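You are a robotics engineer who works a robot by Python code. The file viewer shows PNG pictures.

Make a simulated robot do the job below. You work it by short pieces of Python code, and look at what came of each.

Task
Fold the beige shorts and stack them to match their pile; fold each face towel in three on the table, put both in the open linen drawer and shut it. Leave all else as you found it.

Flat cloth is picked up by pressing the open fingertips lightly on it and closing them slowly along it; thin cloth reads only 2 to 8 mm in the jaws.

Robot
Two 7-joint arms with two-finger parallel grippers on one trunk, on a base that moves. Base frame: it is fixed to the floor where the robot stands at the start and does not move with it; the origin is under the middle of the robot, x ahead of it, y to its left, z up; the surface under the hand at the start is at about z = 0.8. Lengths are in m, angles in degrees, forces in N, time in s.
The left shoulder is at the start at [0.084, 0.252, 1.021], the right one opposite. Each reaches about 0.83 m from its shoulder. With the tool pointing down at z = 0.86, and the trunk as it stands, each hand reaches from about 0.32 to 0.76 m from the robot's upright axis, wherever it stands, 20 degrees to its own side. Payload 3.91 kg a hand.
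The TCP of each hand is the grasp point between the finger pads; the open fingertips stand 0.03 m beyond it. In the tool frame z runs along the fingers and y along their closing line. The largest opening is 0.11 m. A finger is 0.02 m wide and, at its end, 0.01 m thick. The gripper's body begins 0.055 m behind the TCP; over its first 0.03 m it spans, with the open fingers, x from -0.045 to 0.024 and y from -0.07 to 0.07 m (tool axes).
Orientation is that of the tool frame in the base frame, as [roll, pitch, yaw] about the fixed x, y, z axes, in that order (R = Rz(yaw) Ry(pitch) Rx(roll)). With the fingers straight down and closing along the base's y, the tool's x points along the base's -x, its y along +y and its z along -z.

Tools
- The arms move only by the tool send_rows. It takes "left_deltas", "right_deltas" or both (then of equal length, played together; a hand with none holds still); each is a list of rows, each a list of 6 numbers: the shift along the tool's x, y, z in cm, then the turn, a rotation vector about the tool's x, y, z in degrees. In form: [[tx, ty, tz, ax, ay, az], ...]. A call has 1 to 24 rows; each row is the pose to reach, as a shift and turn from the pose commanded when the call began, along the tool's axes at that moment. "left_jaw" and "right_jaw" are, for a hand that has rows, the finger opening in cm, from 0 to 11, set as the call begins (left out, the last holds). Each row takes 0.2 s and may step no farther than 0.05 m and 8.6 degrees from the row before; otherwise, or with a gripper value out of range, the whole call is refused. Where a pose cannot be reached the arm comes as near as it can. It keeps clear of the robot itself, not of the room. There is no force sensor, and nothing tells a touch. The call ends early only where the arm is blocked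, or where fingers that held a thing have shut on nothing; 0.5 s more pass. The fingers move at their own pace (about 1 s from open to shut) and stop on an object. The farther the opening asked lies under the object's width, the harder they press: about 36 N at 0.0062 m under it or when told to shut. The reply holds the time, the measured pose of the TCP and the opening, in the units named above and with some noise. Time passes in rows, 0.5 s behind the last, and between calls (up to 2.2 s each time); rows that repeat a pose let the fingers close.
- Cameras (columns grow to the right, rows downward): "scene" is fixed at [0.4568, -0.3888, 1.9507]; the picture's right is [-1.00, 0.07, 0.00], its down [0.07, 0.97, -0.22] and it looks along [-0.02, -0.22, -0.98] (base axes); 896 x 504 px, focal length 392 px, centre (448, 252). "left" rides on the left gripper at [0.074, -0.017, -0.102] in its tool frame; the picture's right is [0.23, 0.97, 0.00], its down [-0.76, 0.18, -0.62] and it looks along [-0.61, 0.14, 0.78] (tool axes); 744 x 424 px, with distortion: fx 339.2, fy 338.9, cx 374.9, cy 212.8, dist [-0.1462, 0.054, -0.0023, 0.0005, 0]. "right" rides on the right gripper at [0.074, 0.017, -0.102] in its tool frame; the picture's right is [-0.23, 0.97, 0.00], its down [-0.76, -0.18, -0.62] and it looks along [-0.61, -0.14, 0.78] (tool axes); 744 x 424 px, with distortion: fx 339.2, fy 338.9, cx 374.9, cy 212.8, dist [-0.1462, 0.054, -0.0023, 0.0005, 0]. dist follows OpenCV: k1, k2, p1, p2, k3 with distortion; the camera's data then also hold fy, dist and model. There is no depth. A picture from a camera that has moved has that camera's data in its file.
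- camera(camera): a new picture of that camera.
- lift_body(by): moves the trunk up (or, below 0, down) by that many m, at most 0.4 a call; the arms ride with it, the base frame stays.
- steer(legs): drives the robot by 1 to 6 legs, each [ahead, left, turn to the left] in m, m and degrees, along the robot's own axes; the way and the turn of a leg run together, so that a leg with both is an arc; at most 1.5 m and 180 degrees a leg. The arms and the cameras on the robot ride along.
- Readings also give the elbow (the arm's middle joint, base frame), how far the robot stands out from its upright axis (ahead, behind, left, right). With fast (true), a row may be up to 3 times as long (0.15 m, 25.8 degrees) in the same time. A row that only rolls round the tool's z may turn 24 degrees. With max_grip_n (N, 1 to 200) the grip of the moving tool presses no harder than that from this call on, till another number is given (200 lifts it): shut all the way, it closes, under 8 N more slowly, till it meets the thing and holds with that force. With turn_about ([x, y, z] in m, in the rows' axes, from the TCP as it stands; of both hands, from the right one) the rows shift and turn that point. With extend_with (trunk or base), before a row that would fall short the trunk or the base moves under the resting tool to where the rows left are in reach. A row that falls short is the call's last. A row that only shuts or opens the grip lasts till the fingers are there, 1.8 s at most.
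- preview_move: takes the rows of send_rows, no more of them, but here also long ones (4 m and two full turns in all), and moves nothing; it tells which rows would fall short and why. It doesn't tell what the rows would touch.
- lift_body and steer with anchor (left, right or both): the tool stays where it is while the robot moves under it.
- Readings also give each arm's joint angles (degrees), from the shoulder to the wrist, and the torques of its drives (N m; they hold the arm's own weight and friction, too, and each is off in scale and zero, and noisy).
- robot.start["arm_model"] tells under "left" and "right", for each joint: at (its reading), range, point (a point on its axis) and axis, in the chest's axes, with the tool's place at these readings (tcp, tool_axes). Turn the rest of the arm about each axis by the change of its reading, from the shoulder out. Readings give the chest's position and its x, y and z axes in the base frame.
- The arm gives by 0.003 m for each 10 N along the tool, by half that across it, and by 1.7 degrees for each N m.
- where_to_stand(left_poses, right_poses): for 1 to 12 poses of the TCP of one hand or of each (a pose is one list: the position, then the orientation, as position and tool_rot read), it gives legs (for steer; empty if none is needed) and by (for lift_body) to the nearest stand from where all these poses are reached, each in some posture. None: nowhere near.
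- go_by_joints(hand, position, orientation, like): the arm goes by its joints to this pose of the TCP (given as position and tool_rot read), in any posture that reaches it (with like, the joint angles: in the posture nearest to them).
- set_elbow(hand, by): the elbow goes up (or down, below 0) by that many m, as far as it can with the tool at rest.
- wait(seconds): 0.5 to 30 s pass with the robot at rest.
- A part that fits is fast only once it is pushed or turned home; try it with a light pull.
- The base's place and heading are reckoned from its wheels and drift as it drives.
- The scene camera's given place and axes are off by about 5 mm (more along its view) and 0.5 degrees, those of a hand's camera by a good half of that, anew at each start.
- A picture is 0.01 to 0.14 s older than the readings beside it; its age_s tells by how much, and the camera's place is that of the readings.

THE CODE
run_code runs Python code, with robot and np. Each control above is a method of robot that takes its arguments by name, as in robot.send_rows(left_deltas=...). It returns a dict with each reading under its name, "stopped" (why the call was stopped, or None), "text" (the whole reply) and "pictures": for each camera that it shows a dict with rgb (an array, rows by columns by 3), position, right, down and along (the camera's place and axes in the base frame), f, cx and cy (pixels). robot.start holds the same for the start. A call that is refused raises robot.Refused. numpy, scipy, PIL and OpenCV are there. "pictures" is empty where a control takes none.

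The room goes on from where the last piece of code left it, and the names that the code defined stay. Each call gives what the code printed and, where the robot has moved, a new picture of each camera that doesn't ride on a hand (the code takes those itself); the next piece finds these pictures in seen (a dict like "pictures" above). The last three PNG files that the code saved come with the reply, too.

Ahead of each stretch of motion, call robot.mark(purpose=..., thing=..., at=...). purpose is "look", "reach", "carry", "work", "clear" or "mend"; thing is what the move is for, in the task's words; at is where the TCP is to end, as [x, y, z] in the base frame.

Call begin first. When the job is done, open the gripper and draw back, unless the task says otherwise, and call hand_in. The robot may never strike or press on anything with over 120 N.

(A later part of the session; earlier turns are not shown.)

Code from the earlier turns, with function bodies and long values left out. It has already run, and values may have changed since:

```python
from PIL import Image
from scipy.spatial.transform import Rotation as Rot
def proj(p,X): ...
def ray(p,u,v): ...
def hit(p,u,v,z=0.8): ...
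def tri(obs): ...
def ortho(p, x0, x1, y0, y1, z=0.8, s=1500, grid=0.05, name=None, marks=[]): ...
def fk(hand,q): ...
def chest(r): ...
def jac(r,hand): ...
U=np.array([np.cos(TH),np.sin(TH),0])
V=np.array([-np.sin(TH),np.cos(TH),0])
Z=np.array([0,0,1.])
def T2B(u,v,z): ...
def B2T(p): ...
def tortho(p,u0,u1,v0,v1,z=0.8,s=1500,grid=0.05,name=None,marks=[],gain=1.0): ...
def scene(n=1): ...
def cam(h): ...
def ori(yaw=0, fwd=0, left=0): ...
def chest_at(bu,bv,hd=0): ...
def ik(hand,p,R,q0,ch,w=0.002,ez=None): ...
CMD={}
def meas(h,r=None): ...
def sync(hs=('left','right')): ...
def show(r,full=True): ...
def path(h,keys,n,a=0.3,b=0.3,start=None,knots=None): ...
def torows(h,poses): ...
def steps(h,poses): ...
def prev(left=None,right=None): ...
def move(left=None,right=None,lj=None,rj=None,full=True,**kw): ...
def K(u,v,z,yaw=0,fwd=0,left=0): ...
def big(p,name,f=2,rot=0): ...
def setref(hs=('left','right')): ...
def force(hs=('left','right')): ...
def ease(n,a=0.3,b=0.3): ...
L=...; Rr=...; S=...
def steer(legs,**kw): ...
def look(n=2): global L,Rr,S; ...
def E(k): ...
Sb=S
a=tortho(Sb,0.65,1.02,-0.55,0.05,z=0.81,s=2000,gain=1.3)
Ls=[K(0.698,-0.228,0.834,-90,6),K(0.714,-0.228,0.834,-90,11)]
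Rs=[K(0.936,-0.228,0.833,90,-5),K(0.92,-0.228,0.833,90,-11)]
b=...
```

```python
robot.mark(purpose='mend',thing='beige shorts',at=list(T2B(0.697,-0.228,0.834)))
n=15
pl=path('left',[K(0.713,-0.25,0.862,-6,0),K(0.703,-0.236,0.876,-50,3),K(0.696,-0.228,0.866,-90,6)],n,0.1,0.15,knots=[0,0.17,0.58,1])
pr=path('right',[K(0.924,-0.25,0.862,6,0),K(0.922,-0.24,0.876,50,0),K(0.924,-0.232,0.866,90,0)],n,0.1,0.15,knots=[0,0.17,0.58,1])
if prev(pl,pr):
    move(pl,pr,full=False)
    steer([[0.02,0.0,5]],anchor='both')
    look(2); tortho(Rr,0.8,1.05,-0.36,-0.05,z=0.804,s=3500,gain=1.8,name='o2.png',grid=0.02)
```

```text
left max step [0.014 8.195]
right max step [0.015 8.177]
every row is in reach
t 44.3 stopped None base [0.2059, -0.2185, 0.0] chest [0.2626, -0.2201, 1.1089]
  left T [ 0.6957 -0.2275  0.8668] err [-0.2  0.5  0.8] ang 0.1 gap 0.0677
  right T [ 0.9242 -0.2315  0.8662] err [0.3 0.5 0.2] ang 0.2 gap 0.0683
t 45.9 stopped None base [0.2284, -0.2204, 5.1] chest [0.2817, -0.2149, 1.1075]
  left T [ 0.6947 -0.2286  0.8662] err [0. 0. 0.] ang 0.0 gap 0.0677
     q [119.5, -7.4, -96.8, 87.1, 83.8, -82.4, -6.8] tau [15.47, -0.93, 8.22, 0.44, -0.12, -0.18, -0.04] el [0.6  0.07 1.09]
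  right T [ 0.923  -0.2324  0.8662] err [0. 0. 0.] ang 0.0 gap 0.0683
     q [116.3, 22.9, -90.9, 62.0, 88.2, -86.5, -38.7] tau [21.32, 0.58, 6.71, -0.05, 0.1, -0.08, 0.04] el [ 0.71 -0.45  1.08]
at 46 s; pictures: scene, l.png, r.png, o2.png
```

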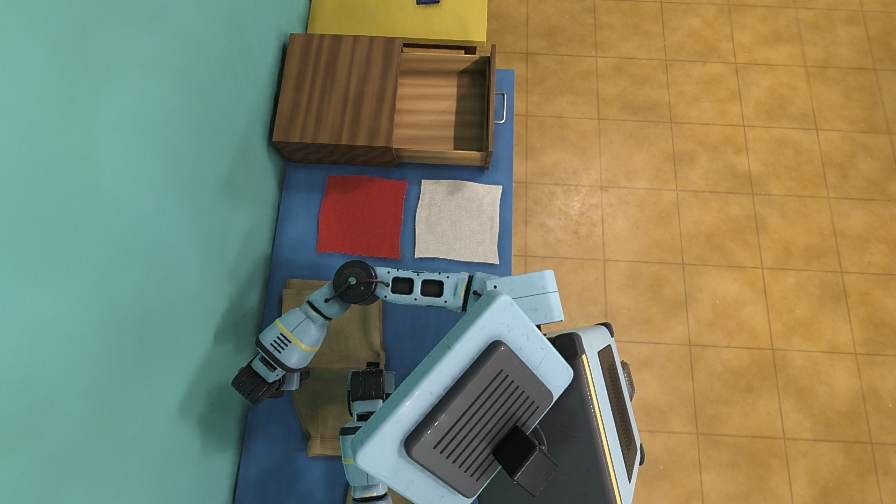

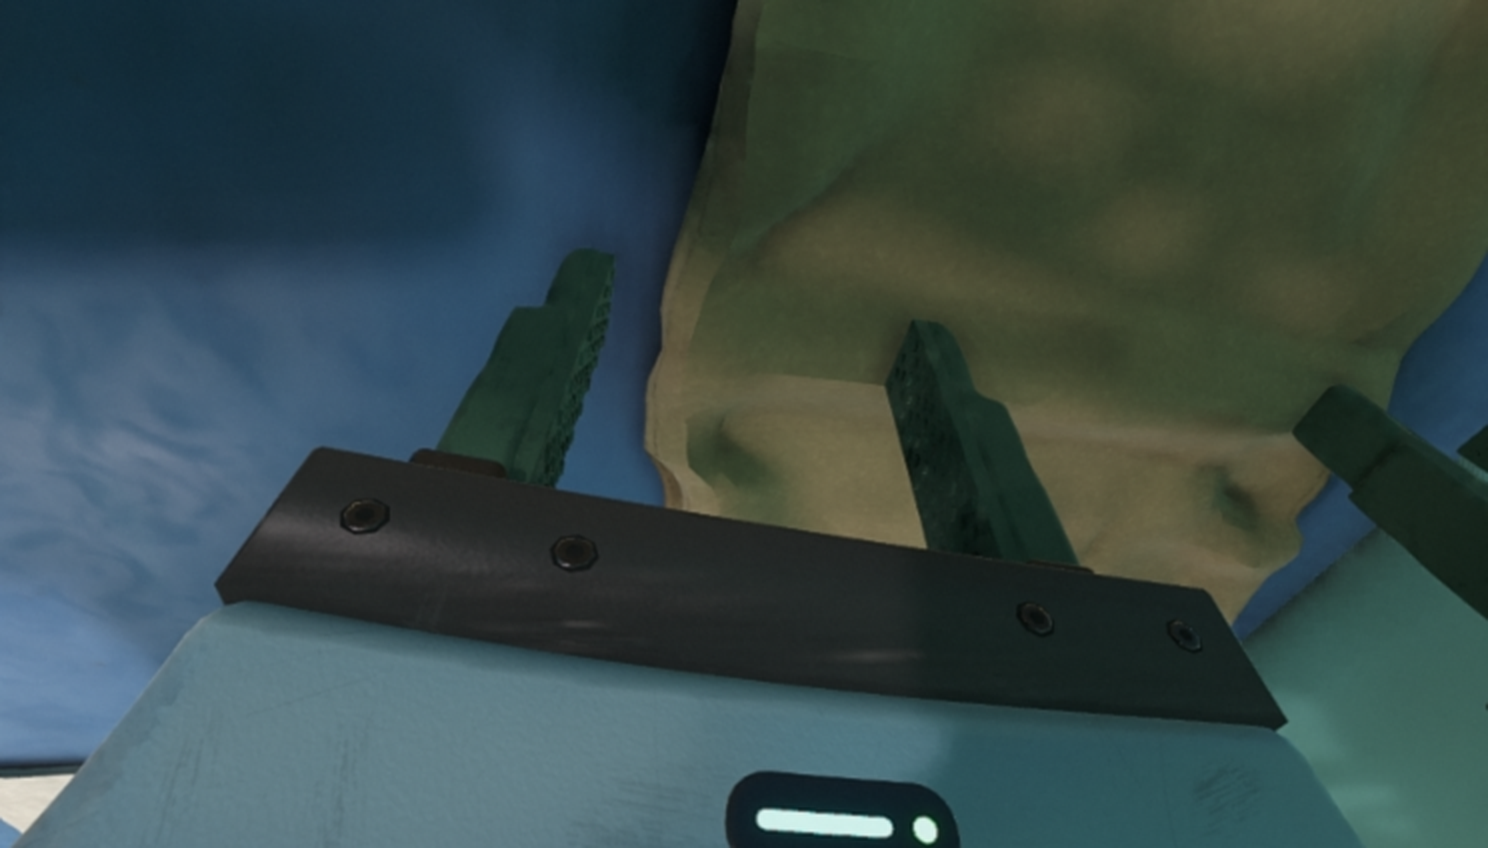

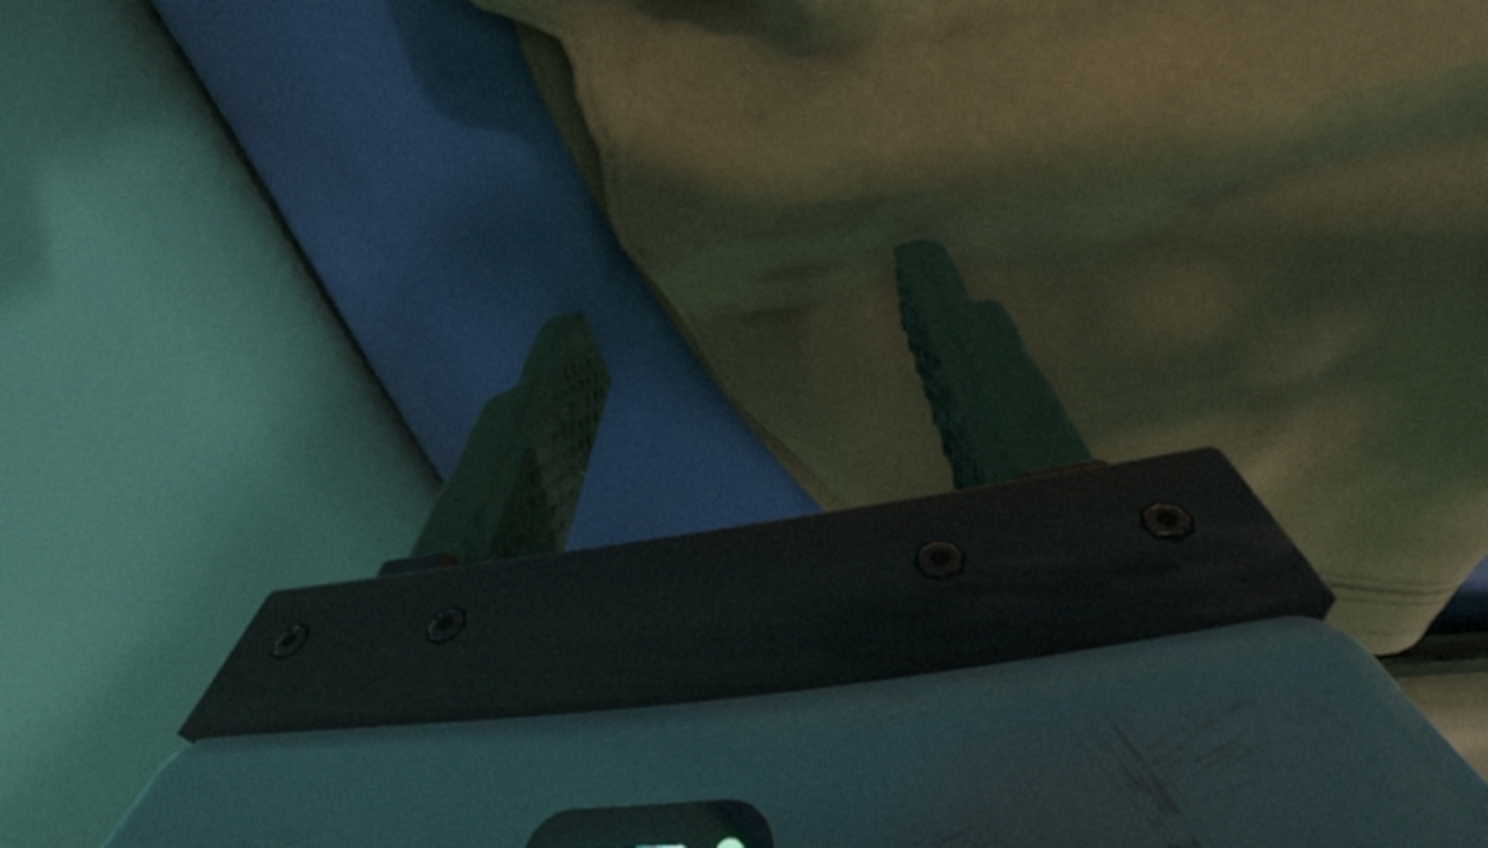

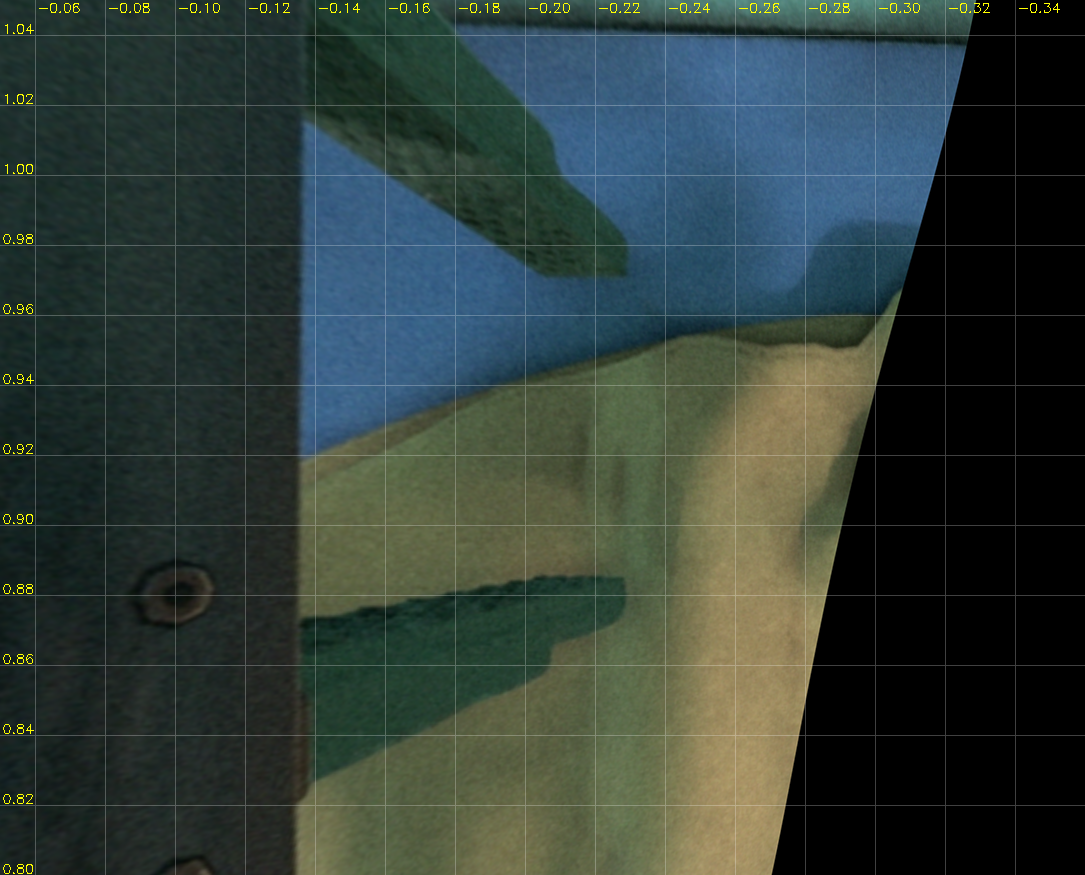

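```python
tortho(L,0.6,0.8,-0.36,-0.05,z=0.81,s=3500,gain=1.5,name='o2.png',grid=0.02)
def scoop_pose(pin,out,g,tilt,zlow,R_flat):
    # pin: (u,v) of the inner pad's tip edge; out: unit (du,dv) toward the outer finger; outer tip's lowest point at zlow
    o=out[0]*U+out[1]*V
    R=Rot.from_rotvec(np.cross(Z,o)*np.radians(tilt)).as_matrix()@R_flat   # outer side goes down
    oo=Rot.from_rotvec(np.cross(Z,o)*np.radians(tilt)).apply(o)
    tipmid=T2B(pin[0],pin[1],0)+oo*g/2
    low=tipmid+oo*(g/2+0.006)
    tipmid=tipmid+Z*(zlow-low[2])
    return (tipmid-0.03*R[:,2],R)
kl=scoop_pose((0.721,-0.228),(-1,0),0.046,5.5,0.8022-0.002,ori(-90))
kr=scoop_pose((0.912,-0.228),(1,0),0.046,5.5,0.800-0.002,ori(90))
print(B2T(kl[0]),B2T(kl[1][:,2]),B2T(kr[0]),B2T(kr[1][:,2]))
up=lambda k,d:(k[0]+Z*d,k[1])
pl=path('left',[up(kl,0.012)],4);pr=path('right',[up(kr,0.012)],4)
if prev(pl+[kl],pr+[kr]):
    move(pl,pr,lj=4.6,rj=4.6); setref()
    move(path('left',[kl],2),path('right',[kr],2)); force()
    L=cam('left');Rr=cam('right');big(L,'l.png');big(Rr,'r.png')
```

```text
[ 0.6952 -0.228   0.8328] [ 0.0958  0.     -0.9954] [ 0.9378 -0.228   0.8306] [-0.0958 -0.     -0.9954]
left max step [0.012 0.217]
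right max step [0.012 1.897]
every row is in reach
t 47.1 stopped None base [0.2285, -0.2204, 5.1] chest [0.2816, -0.2148, 1.1075]
  left T [ 0.6948 -0.2274  0.8442] err [-0.4  0.6 -0.6] ang 0.2 gap 0.0459
     q [117.3, -7.5, -98.3, 86.2, 82.3, -81.0, -7.2] tau [15.63, -1.31, 8.23, 0.77, -0.12, -0.1, 0.0] el [0.6  0.07 1.08]
  right T [ 0.9369 -0.2277  0.843 ] err [-0.8  0.4  0.4] ang 0.1 gap 0.0462
     q [113.8, 15.7, -90.1, 45.7, 90.6, -88.7, -47.9] tau [21.93, 1.41, 5.27, 0.73, 0.03, -0.06, 0.15] el [ 0.71 -0.41  1.06]
t 47.9 stopped None base [0.2285, -0.2204, 5.1] chest [0.2809, -0.2148, 1.1074]
  left T [ 0.695  -0.2277  0.835 ] err [-0.2  0.3  2.2] ang 0.2 gap 0.0459
     q [116.3, -7.7, -99.0, 85.7, 81.3, -80.4, -7.3] tau [13.39, -2.75, 7.25, 0.56, 0.04, -0.05, -0.01] el [0.6  0.07 1.07]
  right T [ 0.9377 -0.2283  0.8332] err [-0.1 -0.3  2.6] ang 0.2 gap 0.0462
     q [112.9, 15.3, -90.1, 44.6, 90.1, -87.8, -48.5] tau [19.36, 0.69, 4.61, 0.64, 0.13, 0.2, 0.1] el [ 0.71 -0.41  1.06]
force on tool {'left': array([0.7, 1.4, 4.7]), 'right': array([-0.4, -1.3,  4.6])}
at 48 s; pictures: scene, o2.png, l.png, r.png
```

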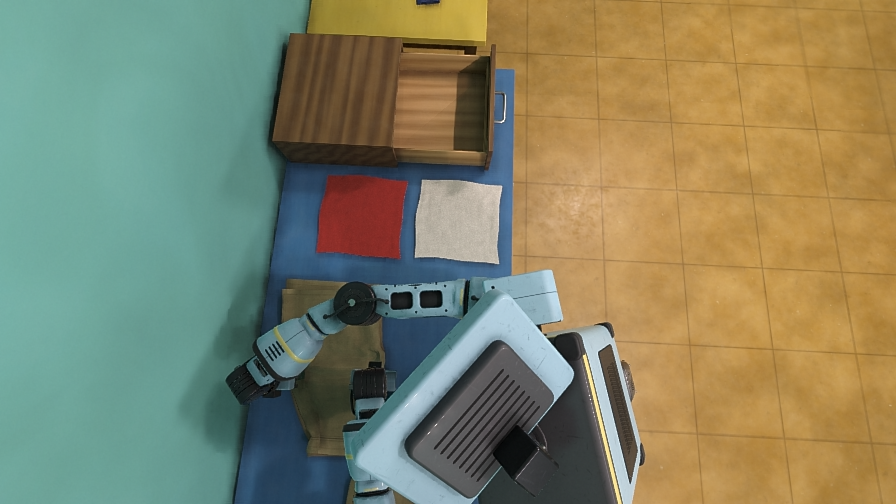

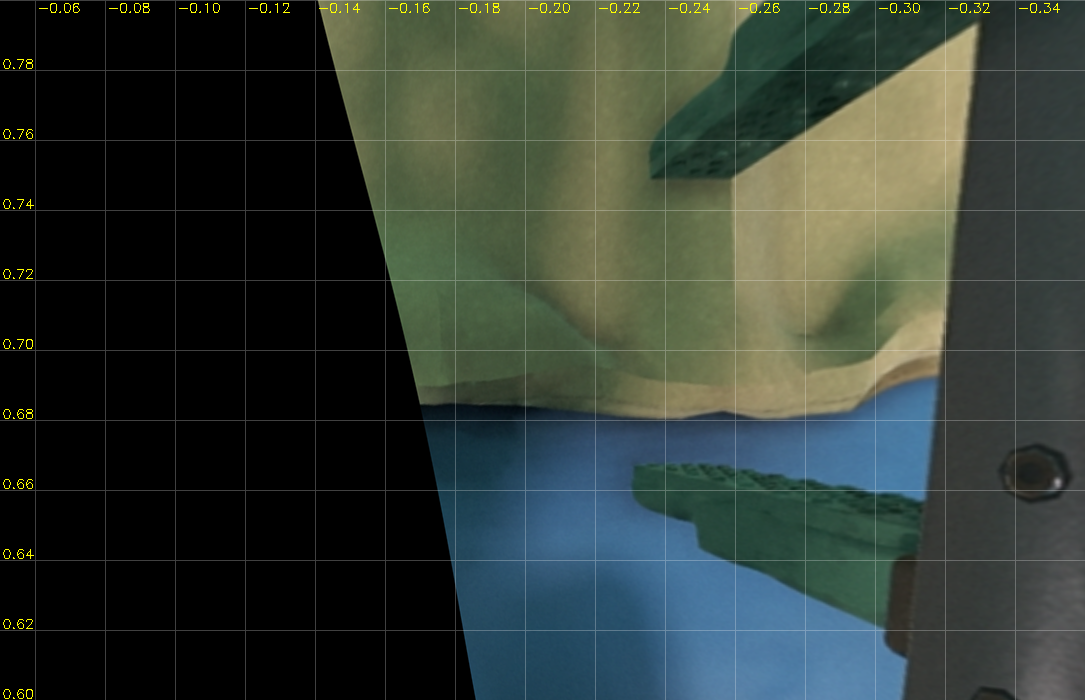

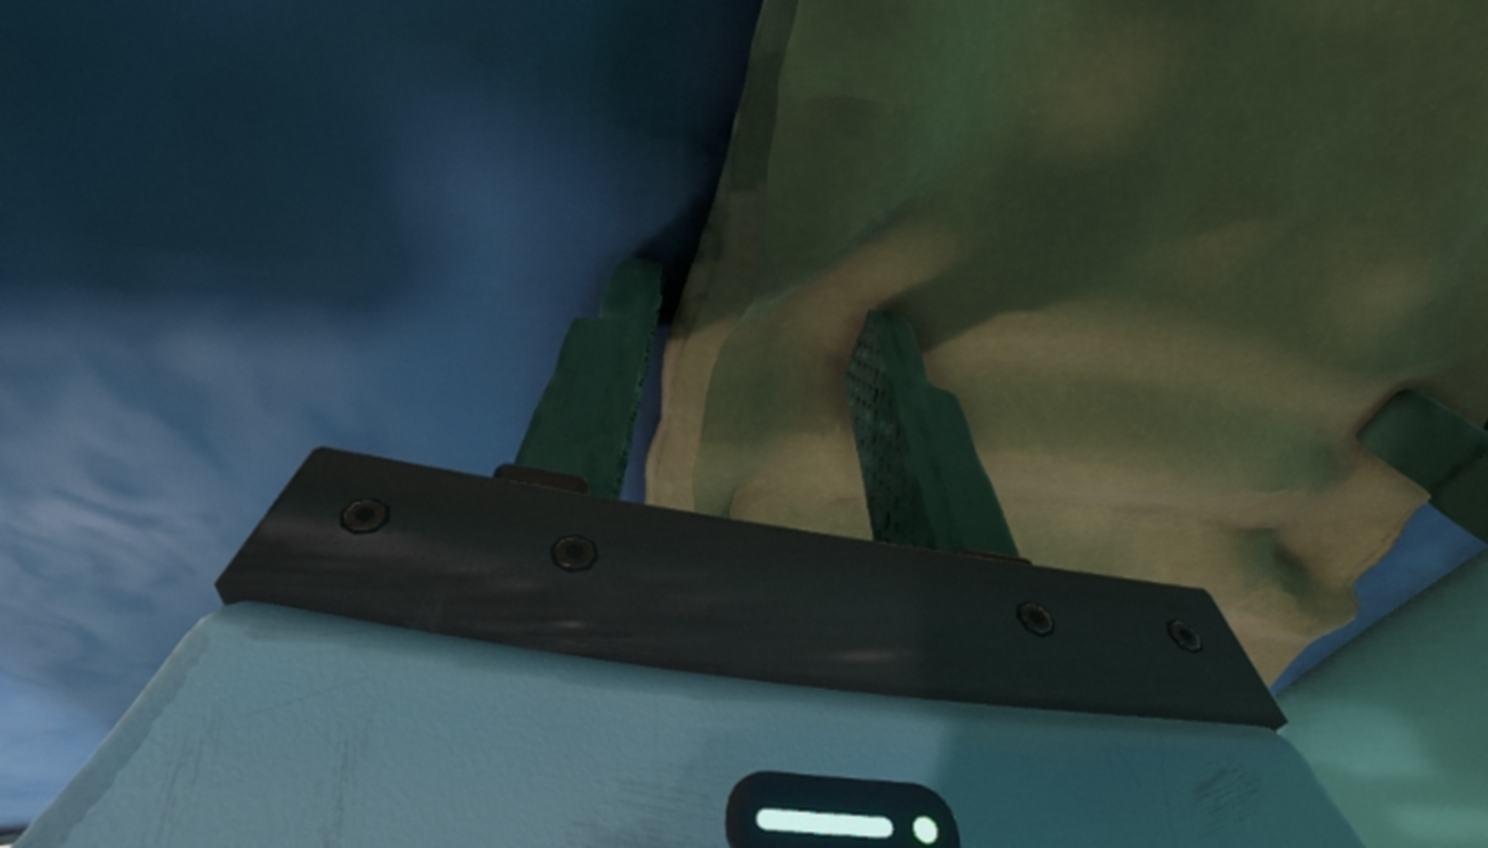

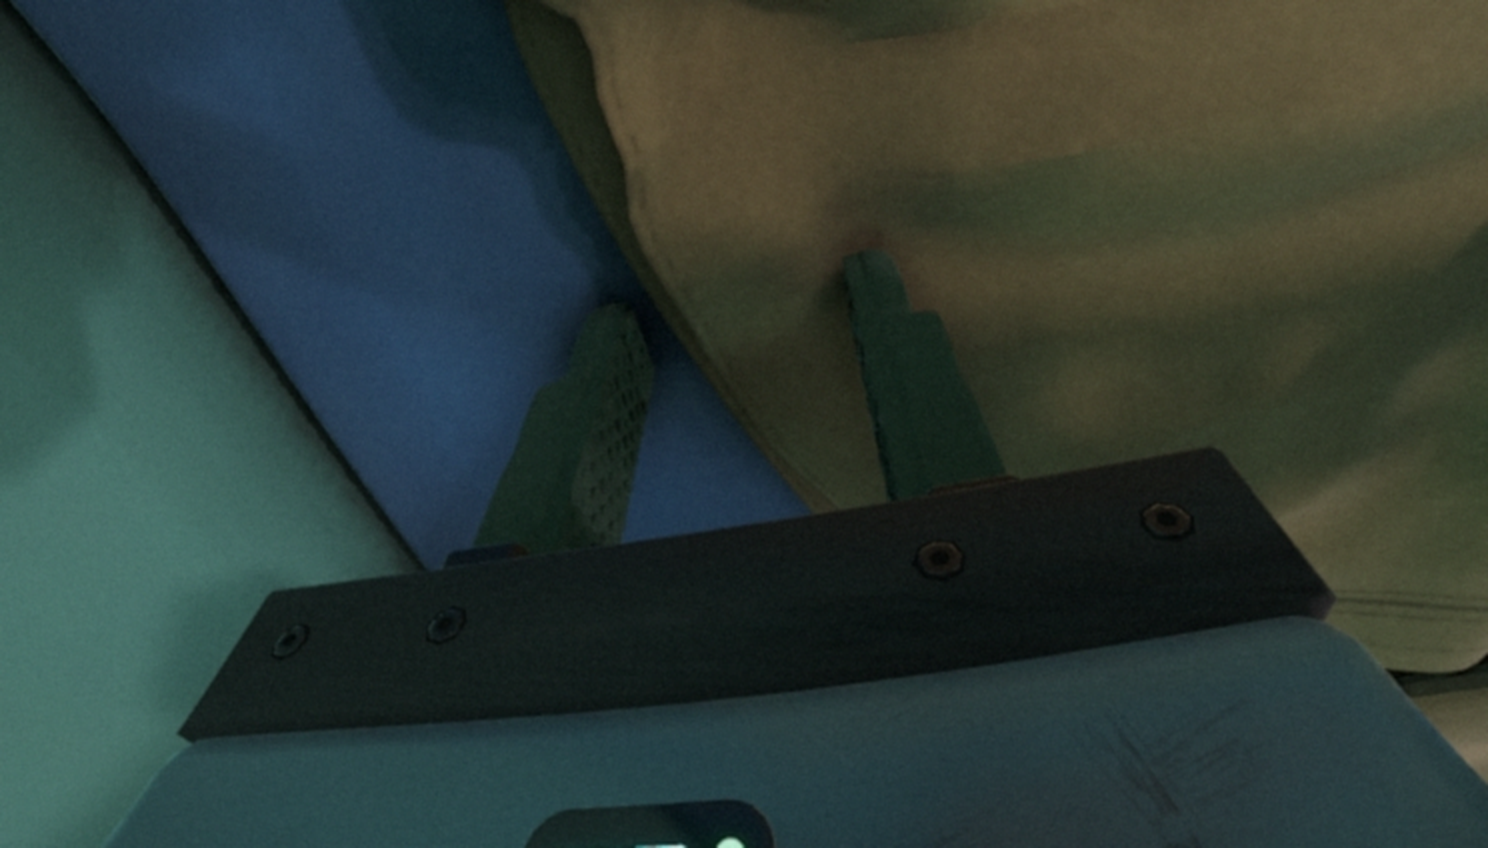

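```python
robot.mark(purpose='work',thing='beige shorts',at=list(T2B(0.714,-0.228,0.833)))
for g,t in [(0.033,7.5),(0.021,10)]:
    kl=scoop_pose((0.721,-0.228),(-1,0),g,t,0.8022-0.0022,ori(-90))
    kr=scoop_pose((0.912,-0.228),(1,0),g,t,0.800-0.0022,ori(90))
    move([kl],[kr],lj=g*100,rj=g*100,full=False); force()
L=cam('left');Rr=cam('right');big(L,'l.png');big(Rr,'r.png')
```

```text
t 48.7 stopped None base [0.2285, -0.2204, 5.1] chest [0.2809, -0.2147, 1.1073]
  left T [ 0.6983 -0.228   0.8352] err [-2.4  0.3  2.5] ang 0.3 gap 0.0337
  right T [ 0.9333 -0.2277  0.8335] err [1.1 0.1 3. ] ang 0.4 gap 0.0313
force on tool {'left': array([-4.7,  0.8,  6. ]), 'right': array([ 4.8, -0.4,  5.7])}
t 49.7 stopped None base [0.2285, -0.2204, 5.1] chest [0.2809, -0.2147, 1.1073]
  left T [ 0.7044 -0.2278  0.8348] err [-1.   0.3  2.4] ang 0.4 gap 0.0194
  right T [ 0.9287 -0.2279  0.8335] err [ 1.1 -0.   3.3] ang 0.3 gap 0.0197
force on tool {'left': array([-3.9,  1.1,  3.3]), 'right': array([ 3.4, -0.4,  5.6])}
at 50 s; pictures: scene, l.png, r.png
```

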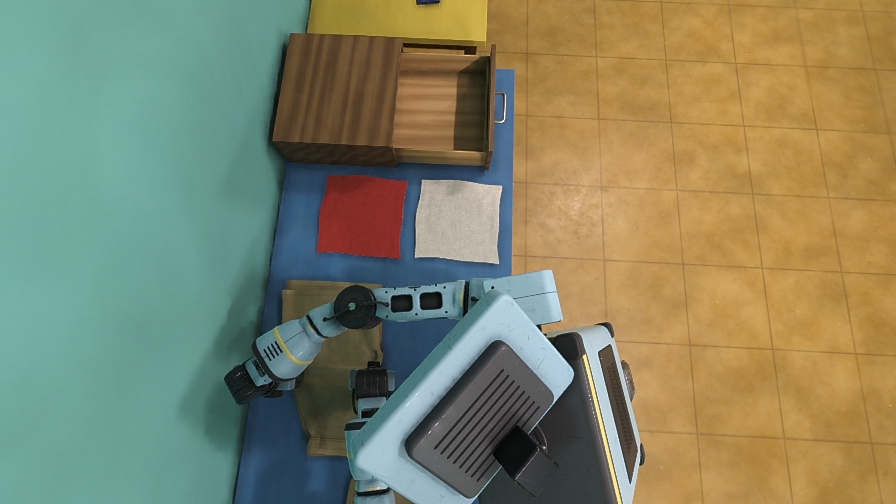

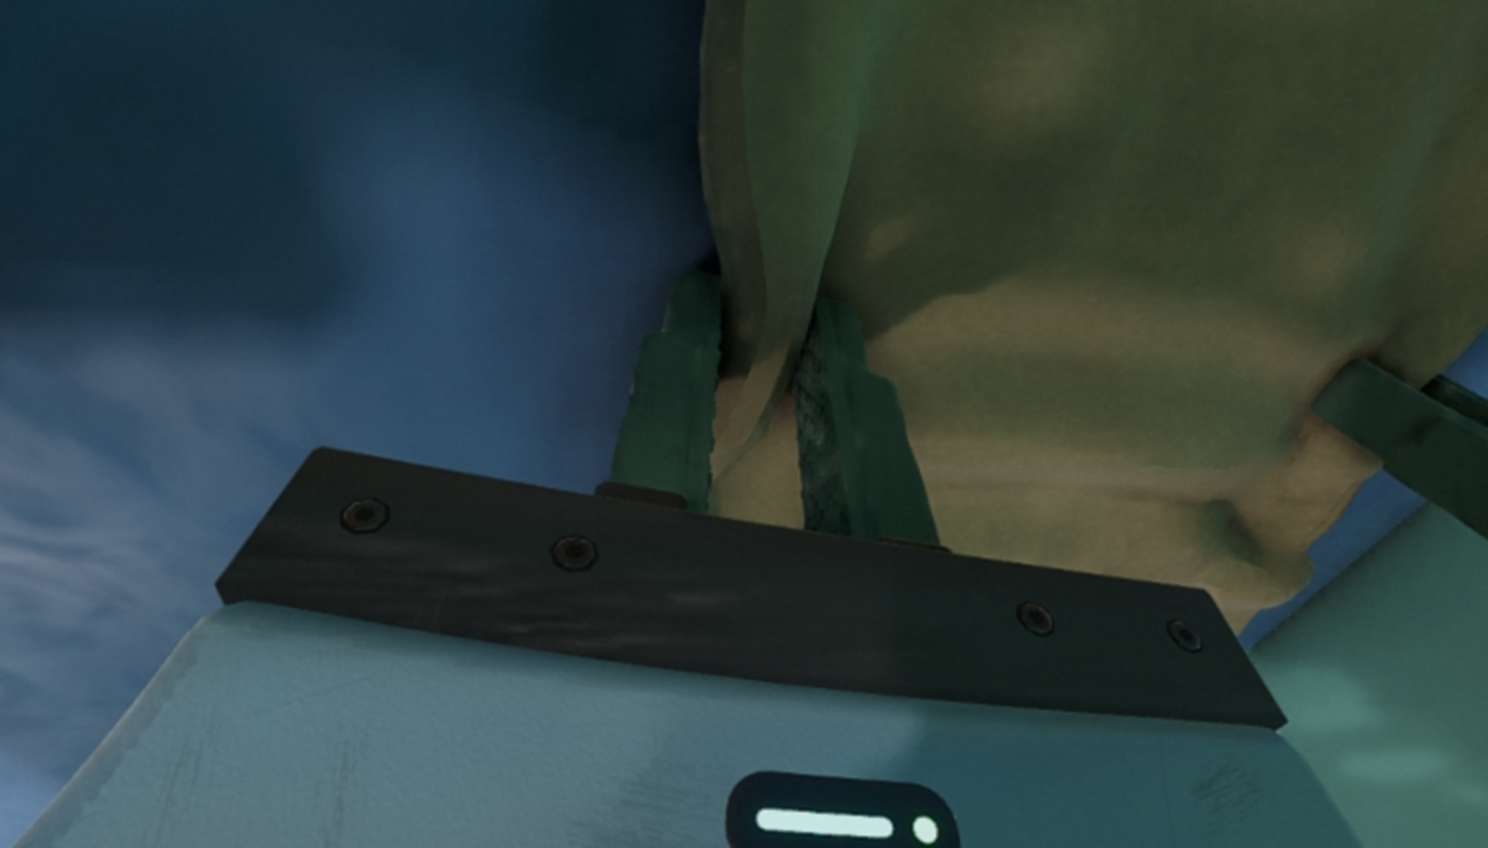

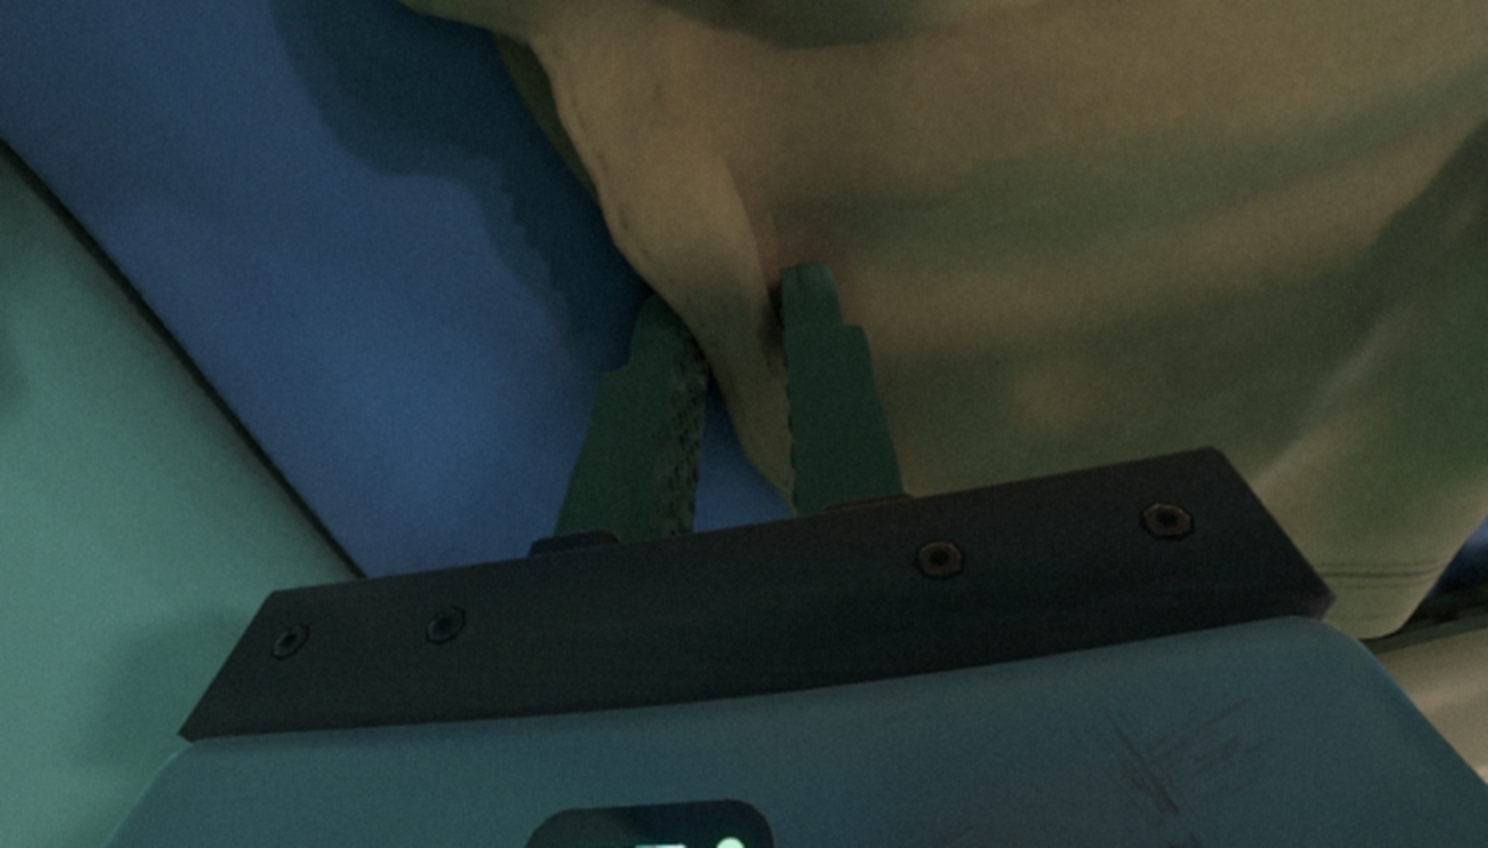

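```python
move([CMD['left']],[CMD['right']],lj=0,rj=0,full=False,max_grip_n=36); force()
L=cam('left');Rr=cam('right');big(L,'l.png');big(Rr,'r.png')
```

```text
t 54.8 stopped None base [0.2285, -0.2204, 5.1] chest [0.2807, -0.2146, 1.1073]
  left T [ 0.7056 -0.2275  0.8349] err [0.2 0.5 2.5] ang 0.6 gap 0.0065
  right T [ 0.9258 -0.2267  0.8339] err [-1.6  1.6  3.7] ang 0.5 gap 0.0037
force on tool {'left': array([0.2, 0.1, 4.7]), 'right': array([-3.2,  1.5,  6.5])}
at 55 s; pictures: scene, l.png, r.png
```

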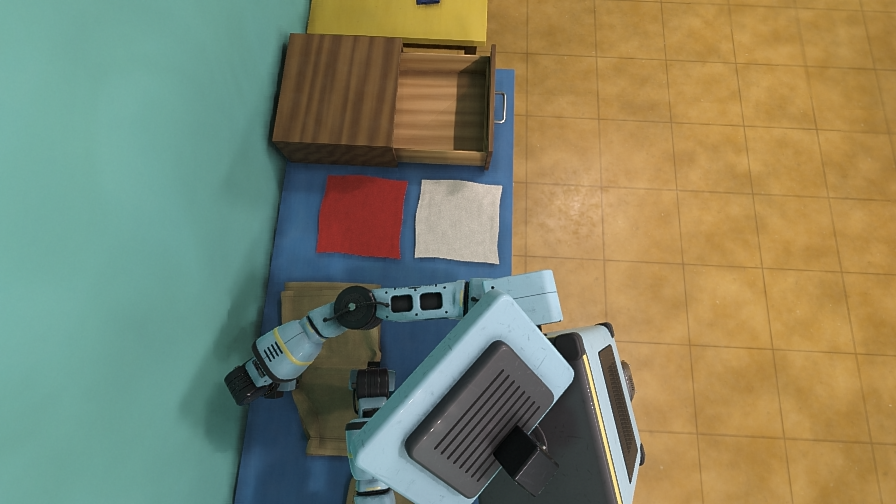

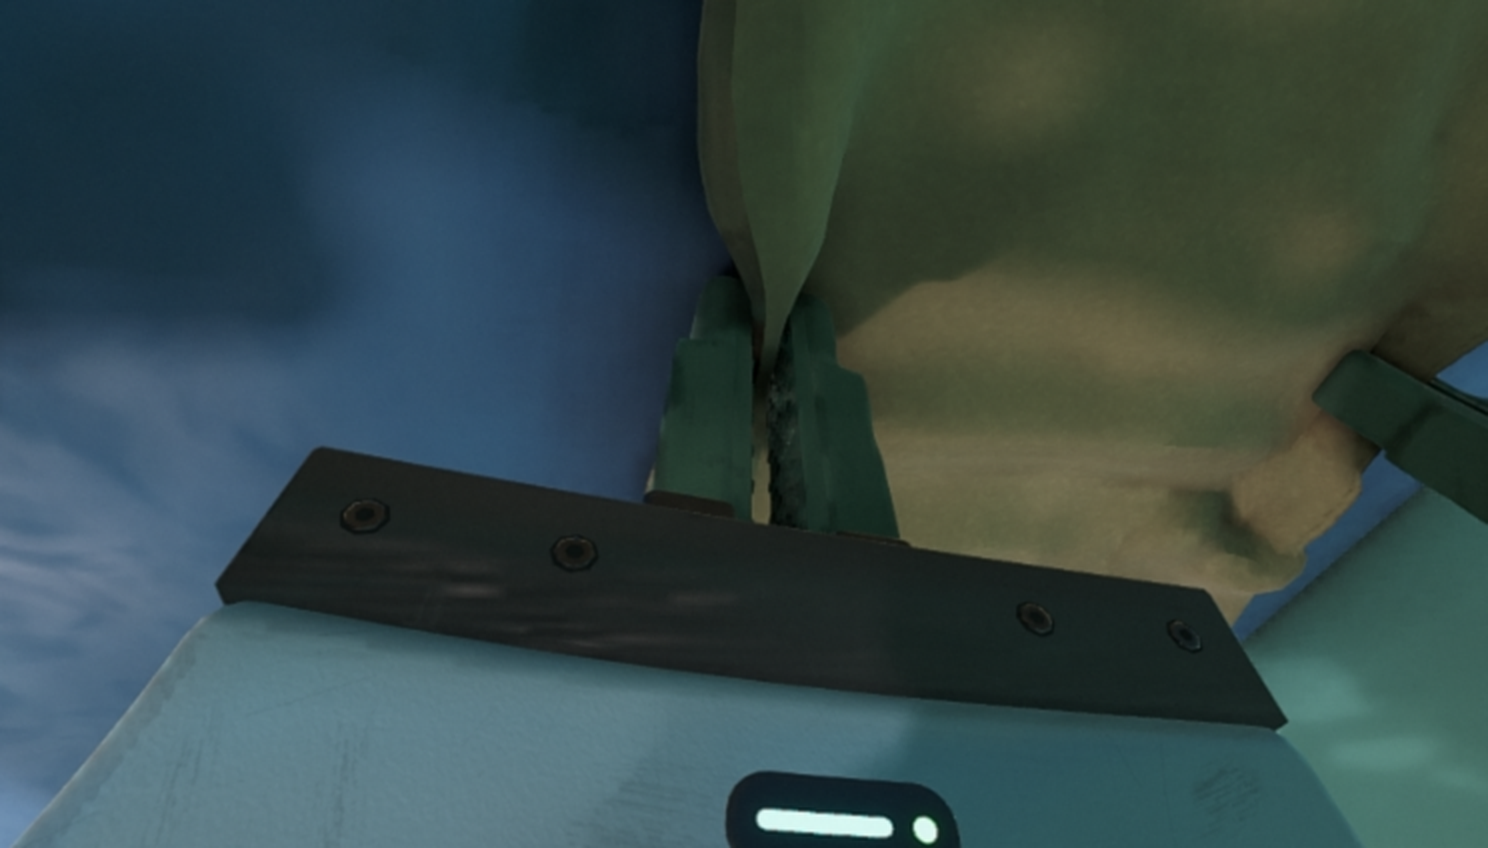

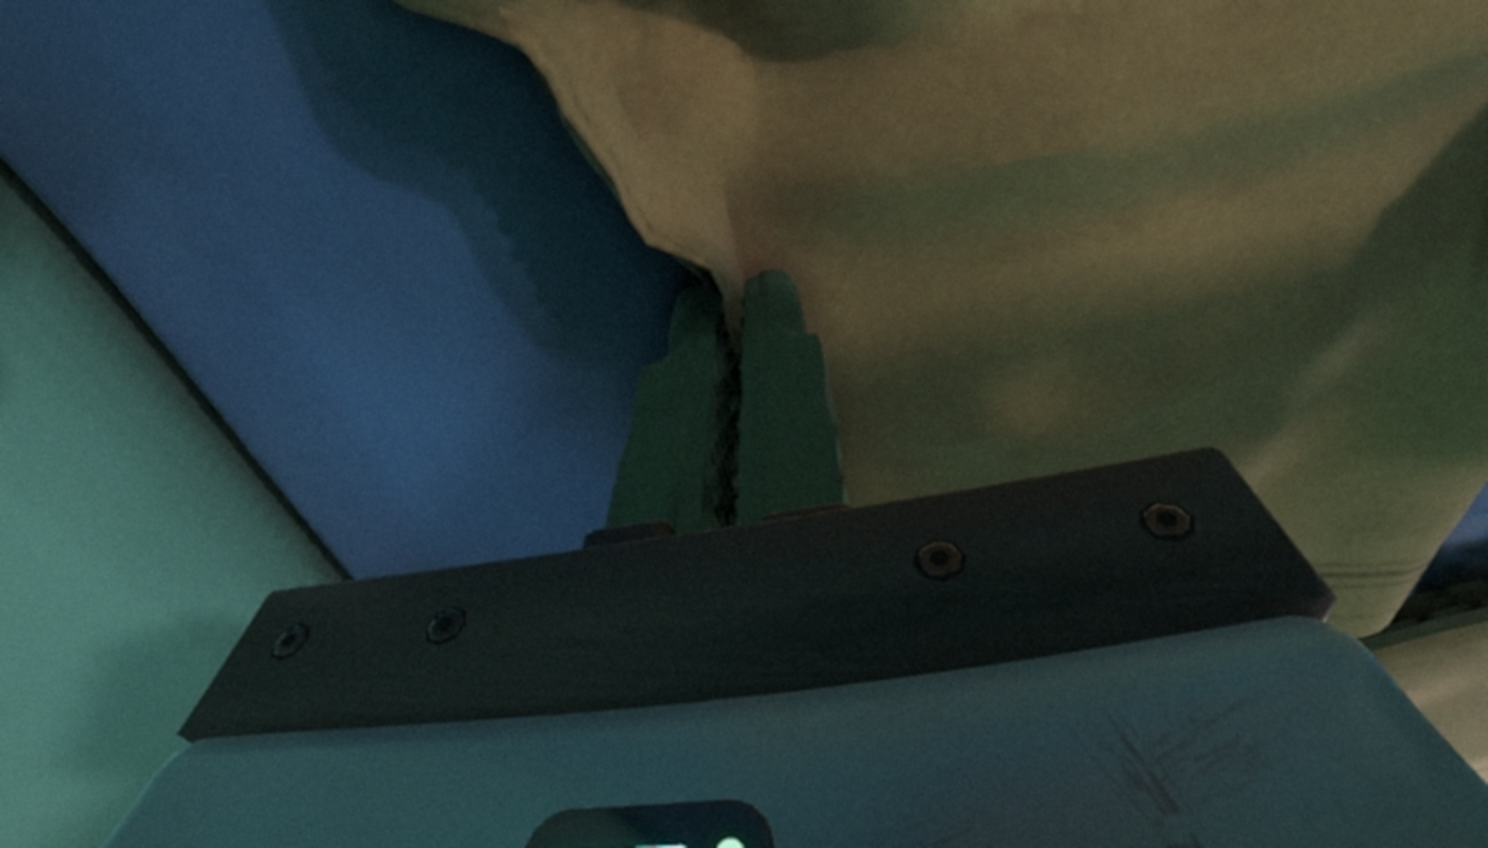

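```python
robot.mark(purpose='carry',thing='beige shorts',at=list(T2B(0.49,0.04,0.87)))
pl=path('left',[K(0.70,-0.228,0.92,-90,10)],6);pr=path('right',[K(0.919,-0.228,0.92,90,-9)],6)
if prev(pl,pr):
    move(pl,pr); look(2); tortho(S,0.6,1.05,-0.55,0.05,z=0.81,s=2400,gain=1.3,name='o1.png');
```

```text
left max step [0.021 0.   ]
right max step [0.021 0.238]
every row is in reach
t 56.5 stopped None base [0.2285, -0.2204, 5.1] chest [0.2819, -0.2149, 1.1078]
  left T [ 0.7004 -0.228   0.9199] err [ 0.4 -0.1 -0.1] ang 0.3 gap 0.0051
     q [124.7, -6.8, -93.1, 89.3, 84.6, -85.6, -5.7] tau [15.44, -0.6, 8.46, -0.59, 0.02, -0.19, 0.02] el [0.6  0.07 1.12]
  right T [ 0.919  -0.2278  0.92  ] err [0.  0.2 0. ] ang 0.1 gap 0.0037
     q [120.0, 18.0, -87.9, 51.0, 95.2, -98.0, -44.4] tau [21.77, 0.9, 6.68, 0.23, 0.15, -0.14, 0.13] el [ 0.71 -0.42  1.1 ]
at 57 s; pictures: scene, l.png, r.png, o1.png
```

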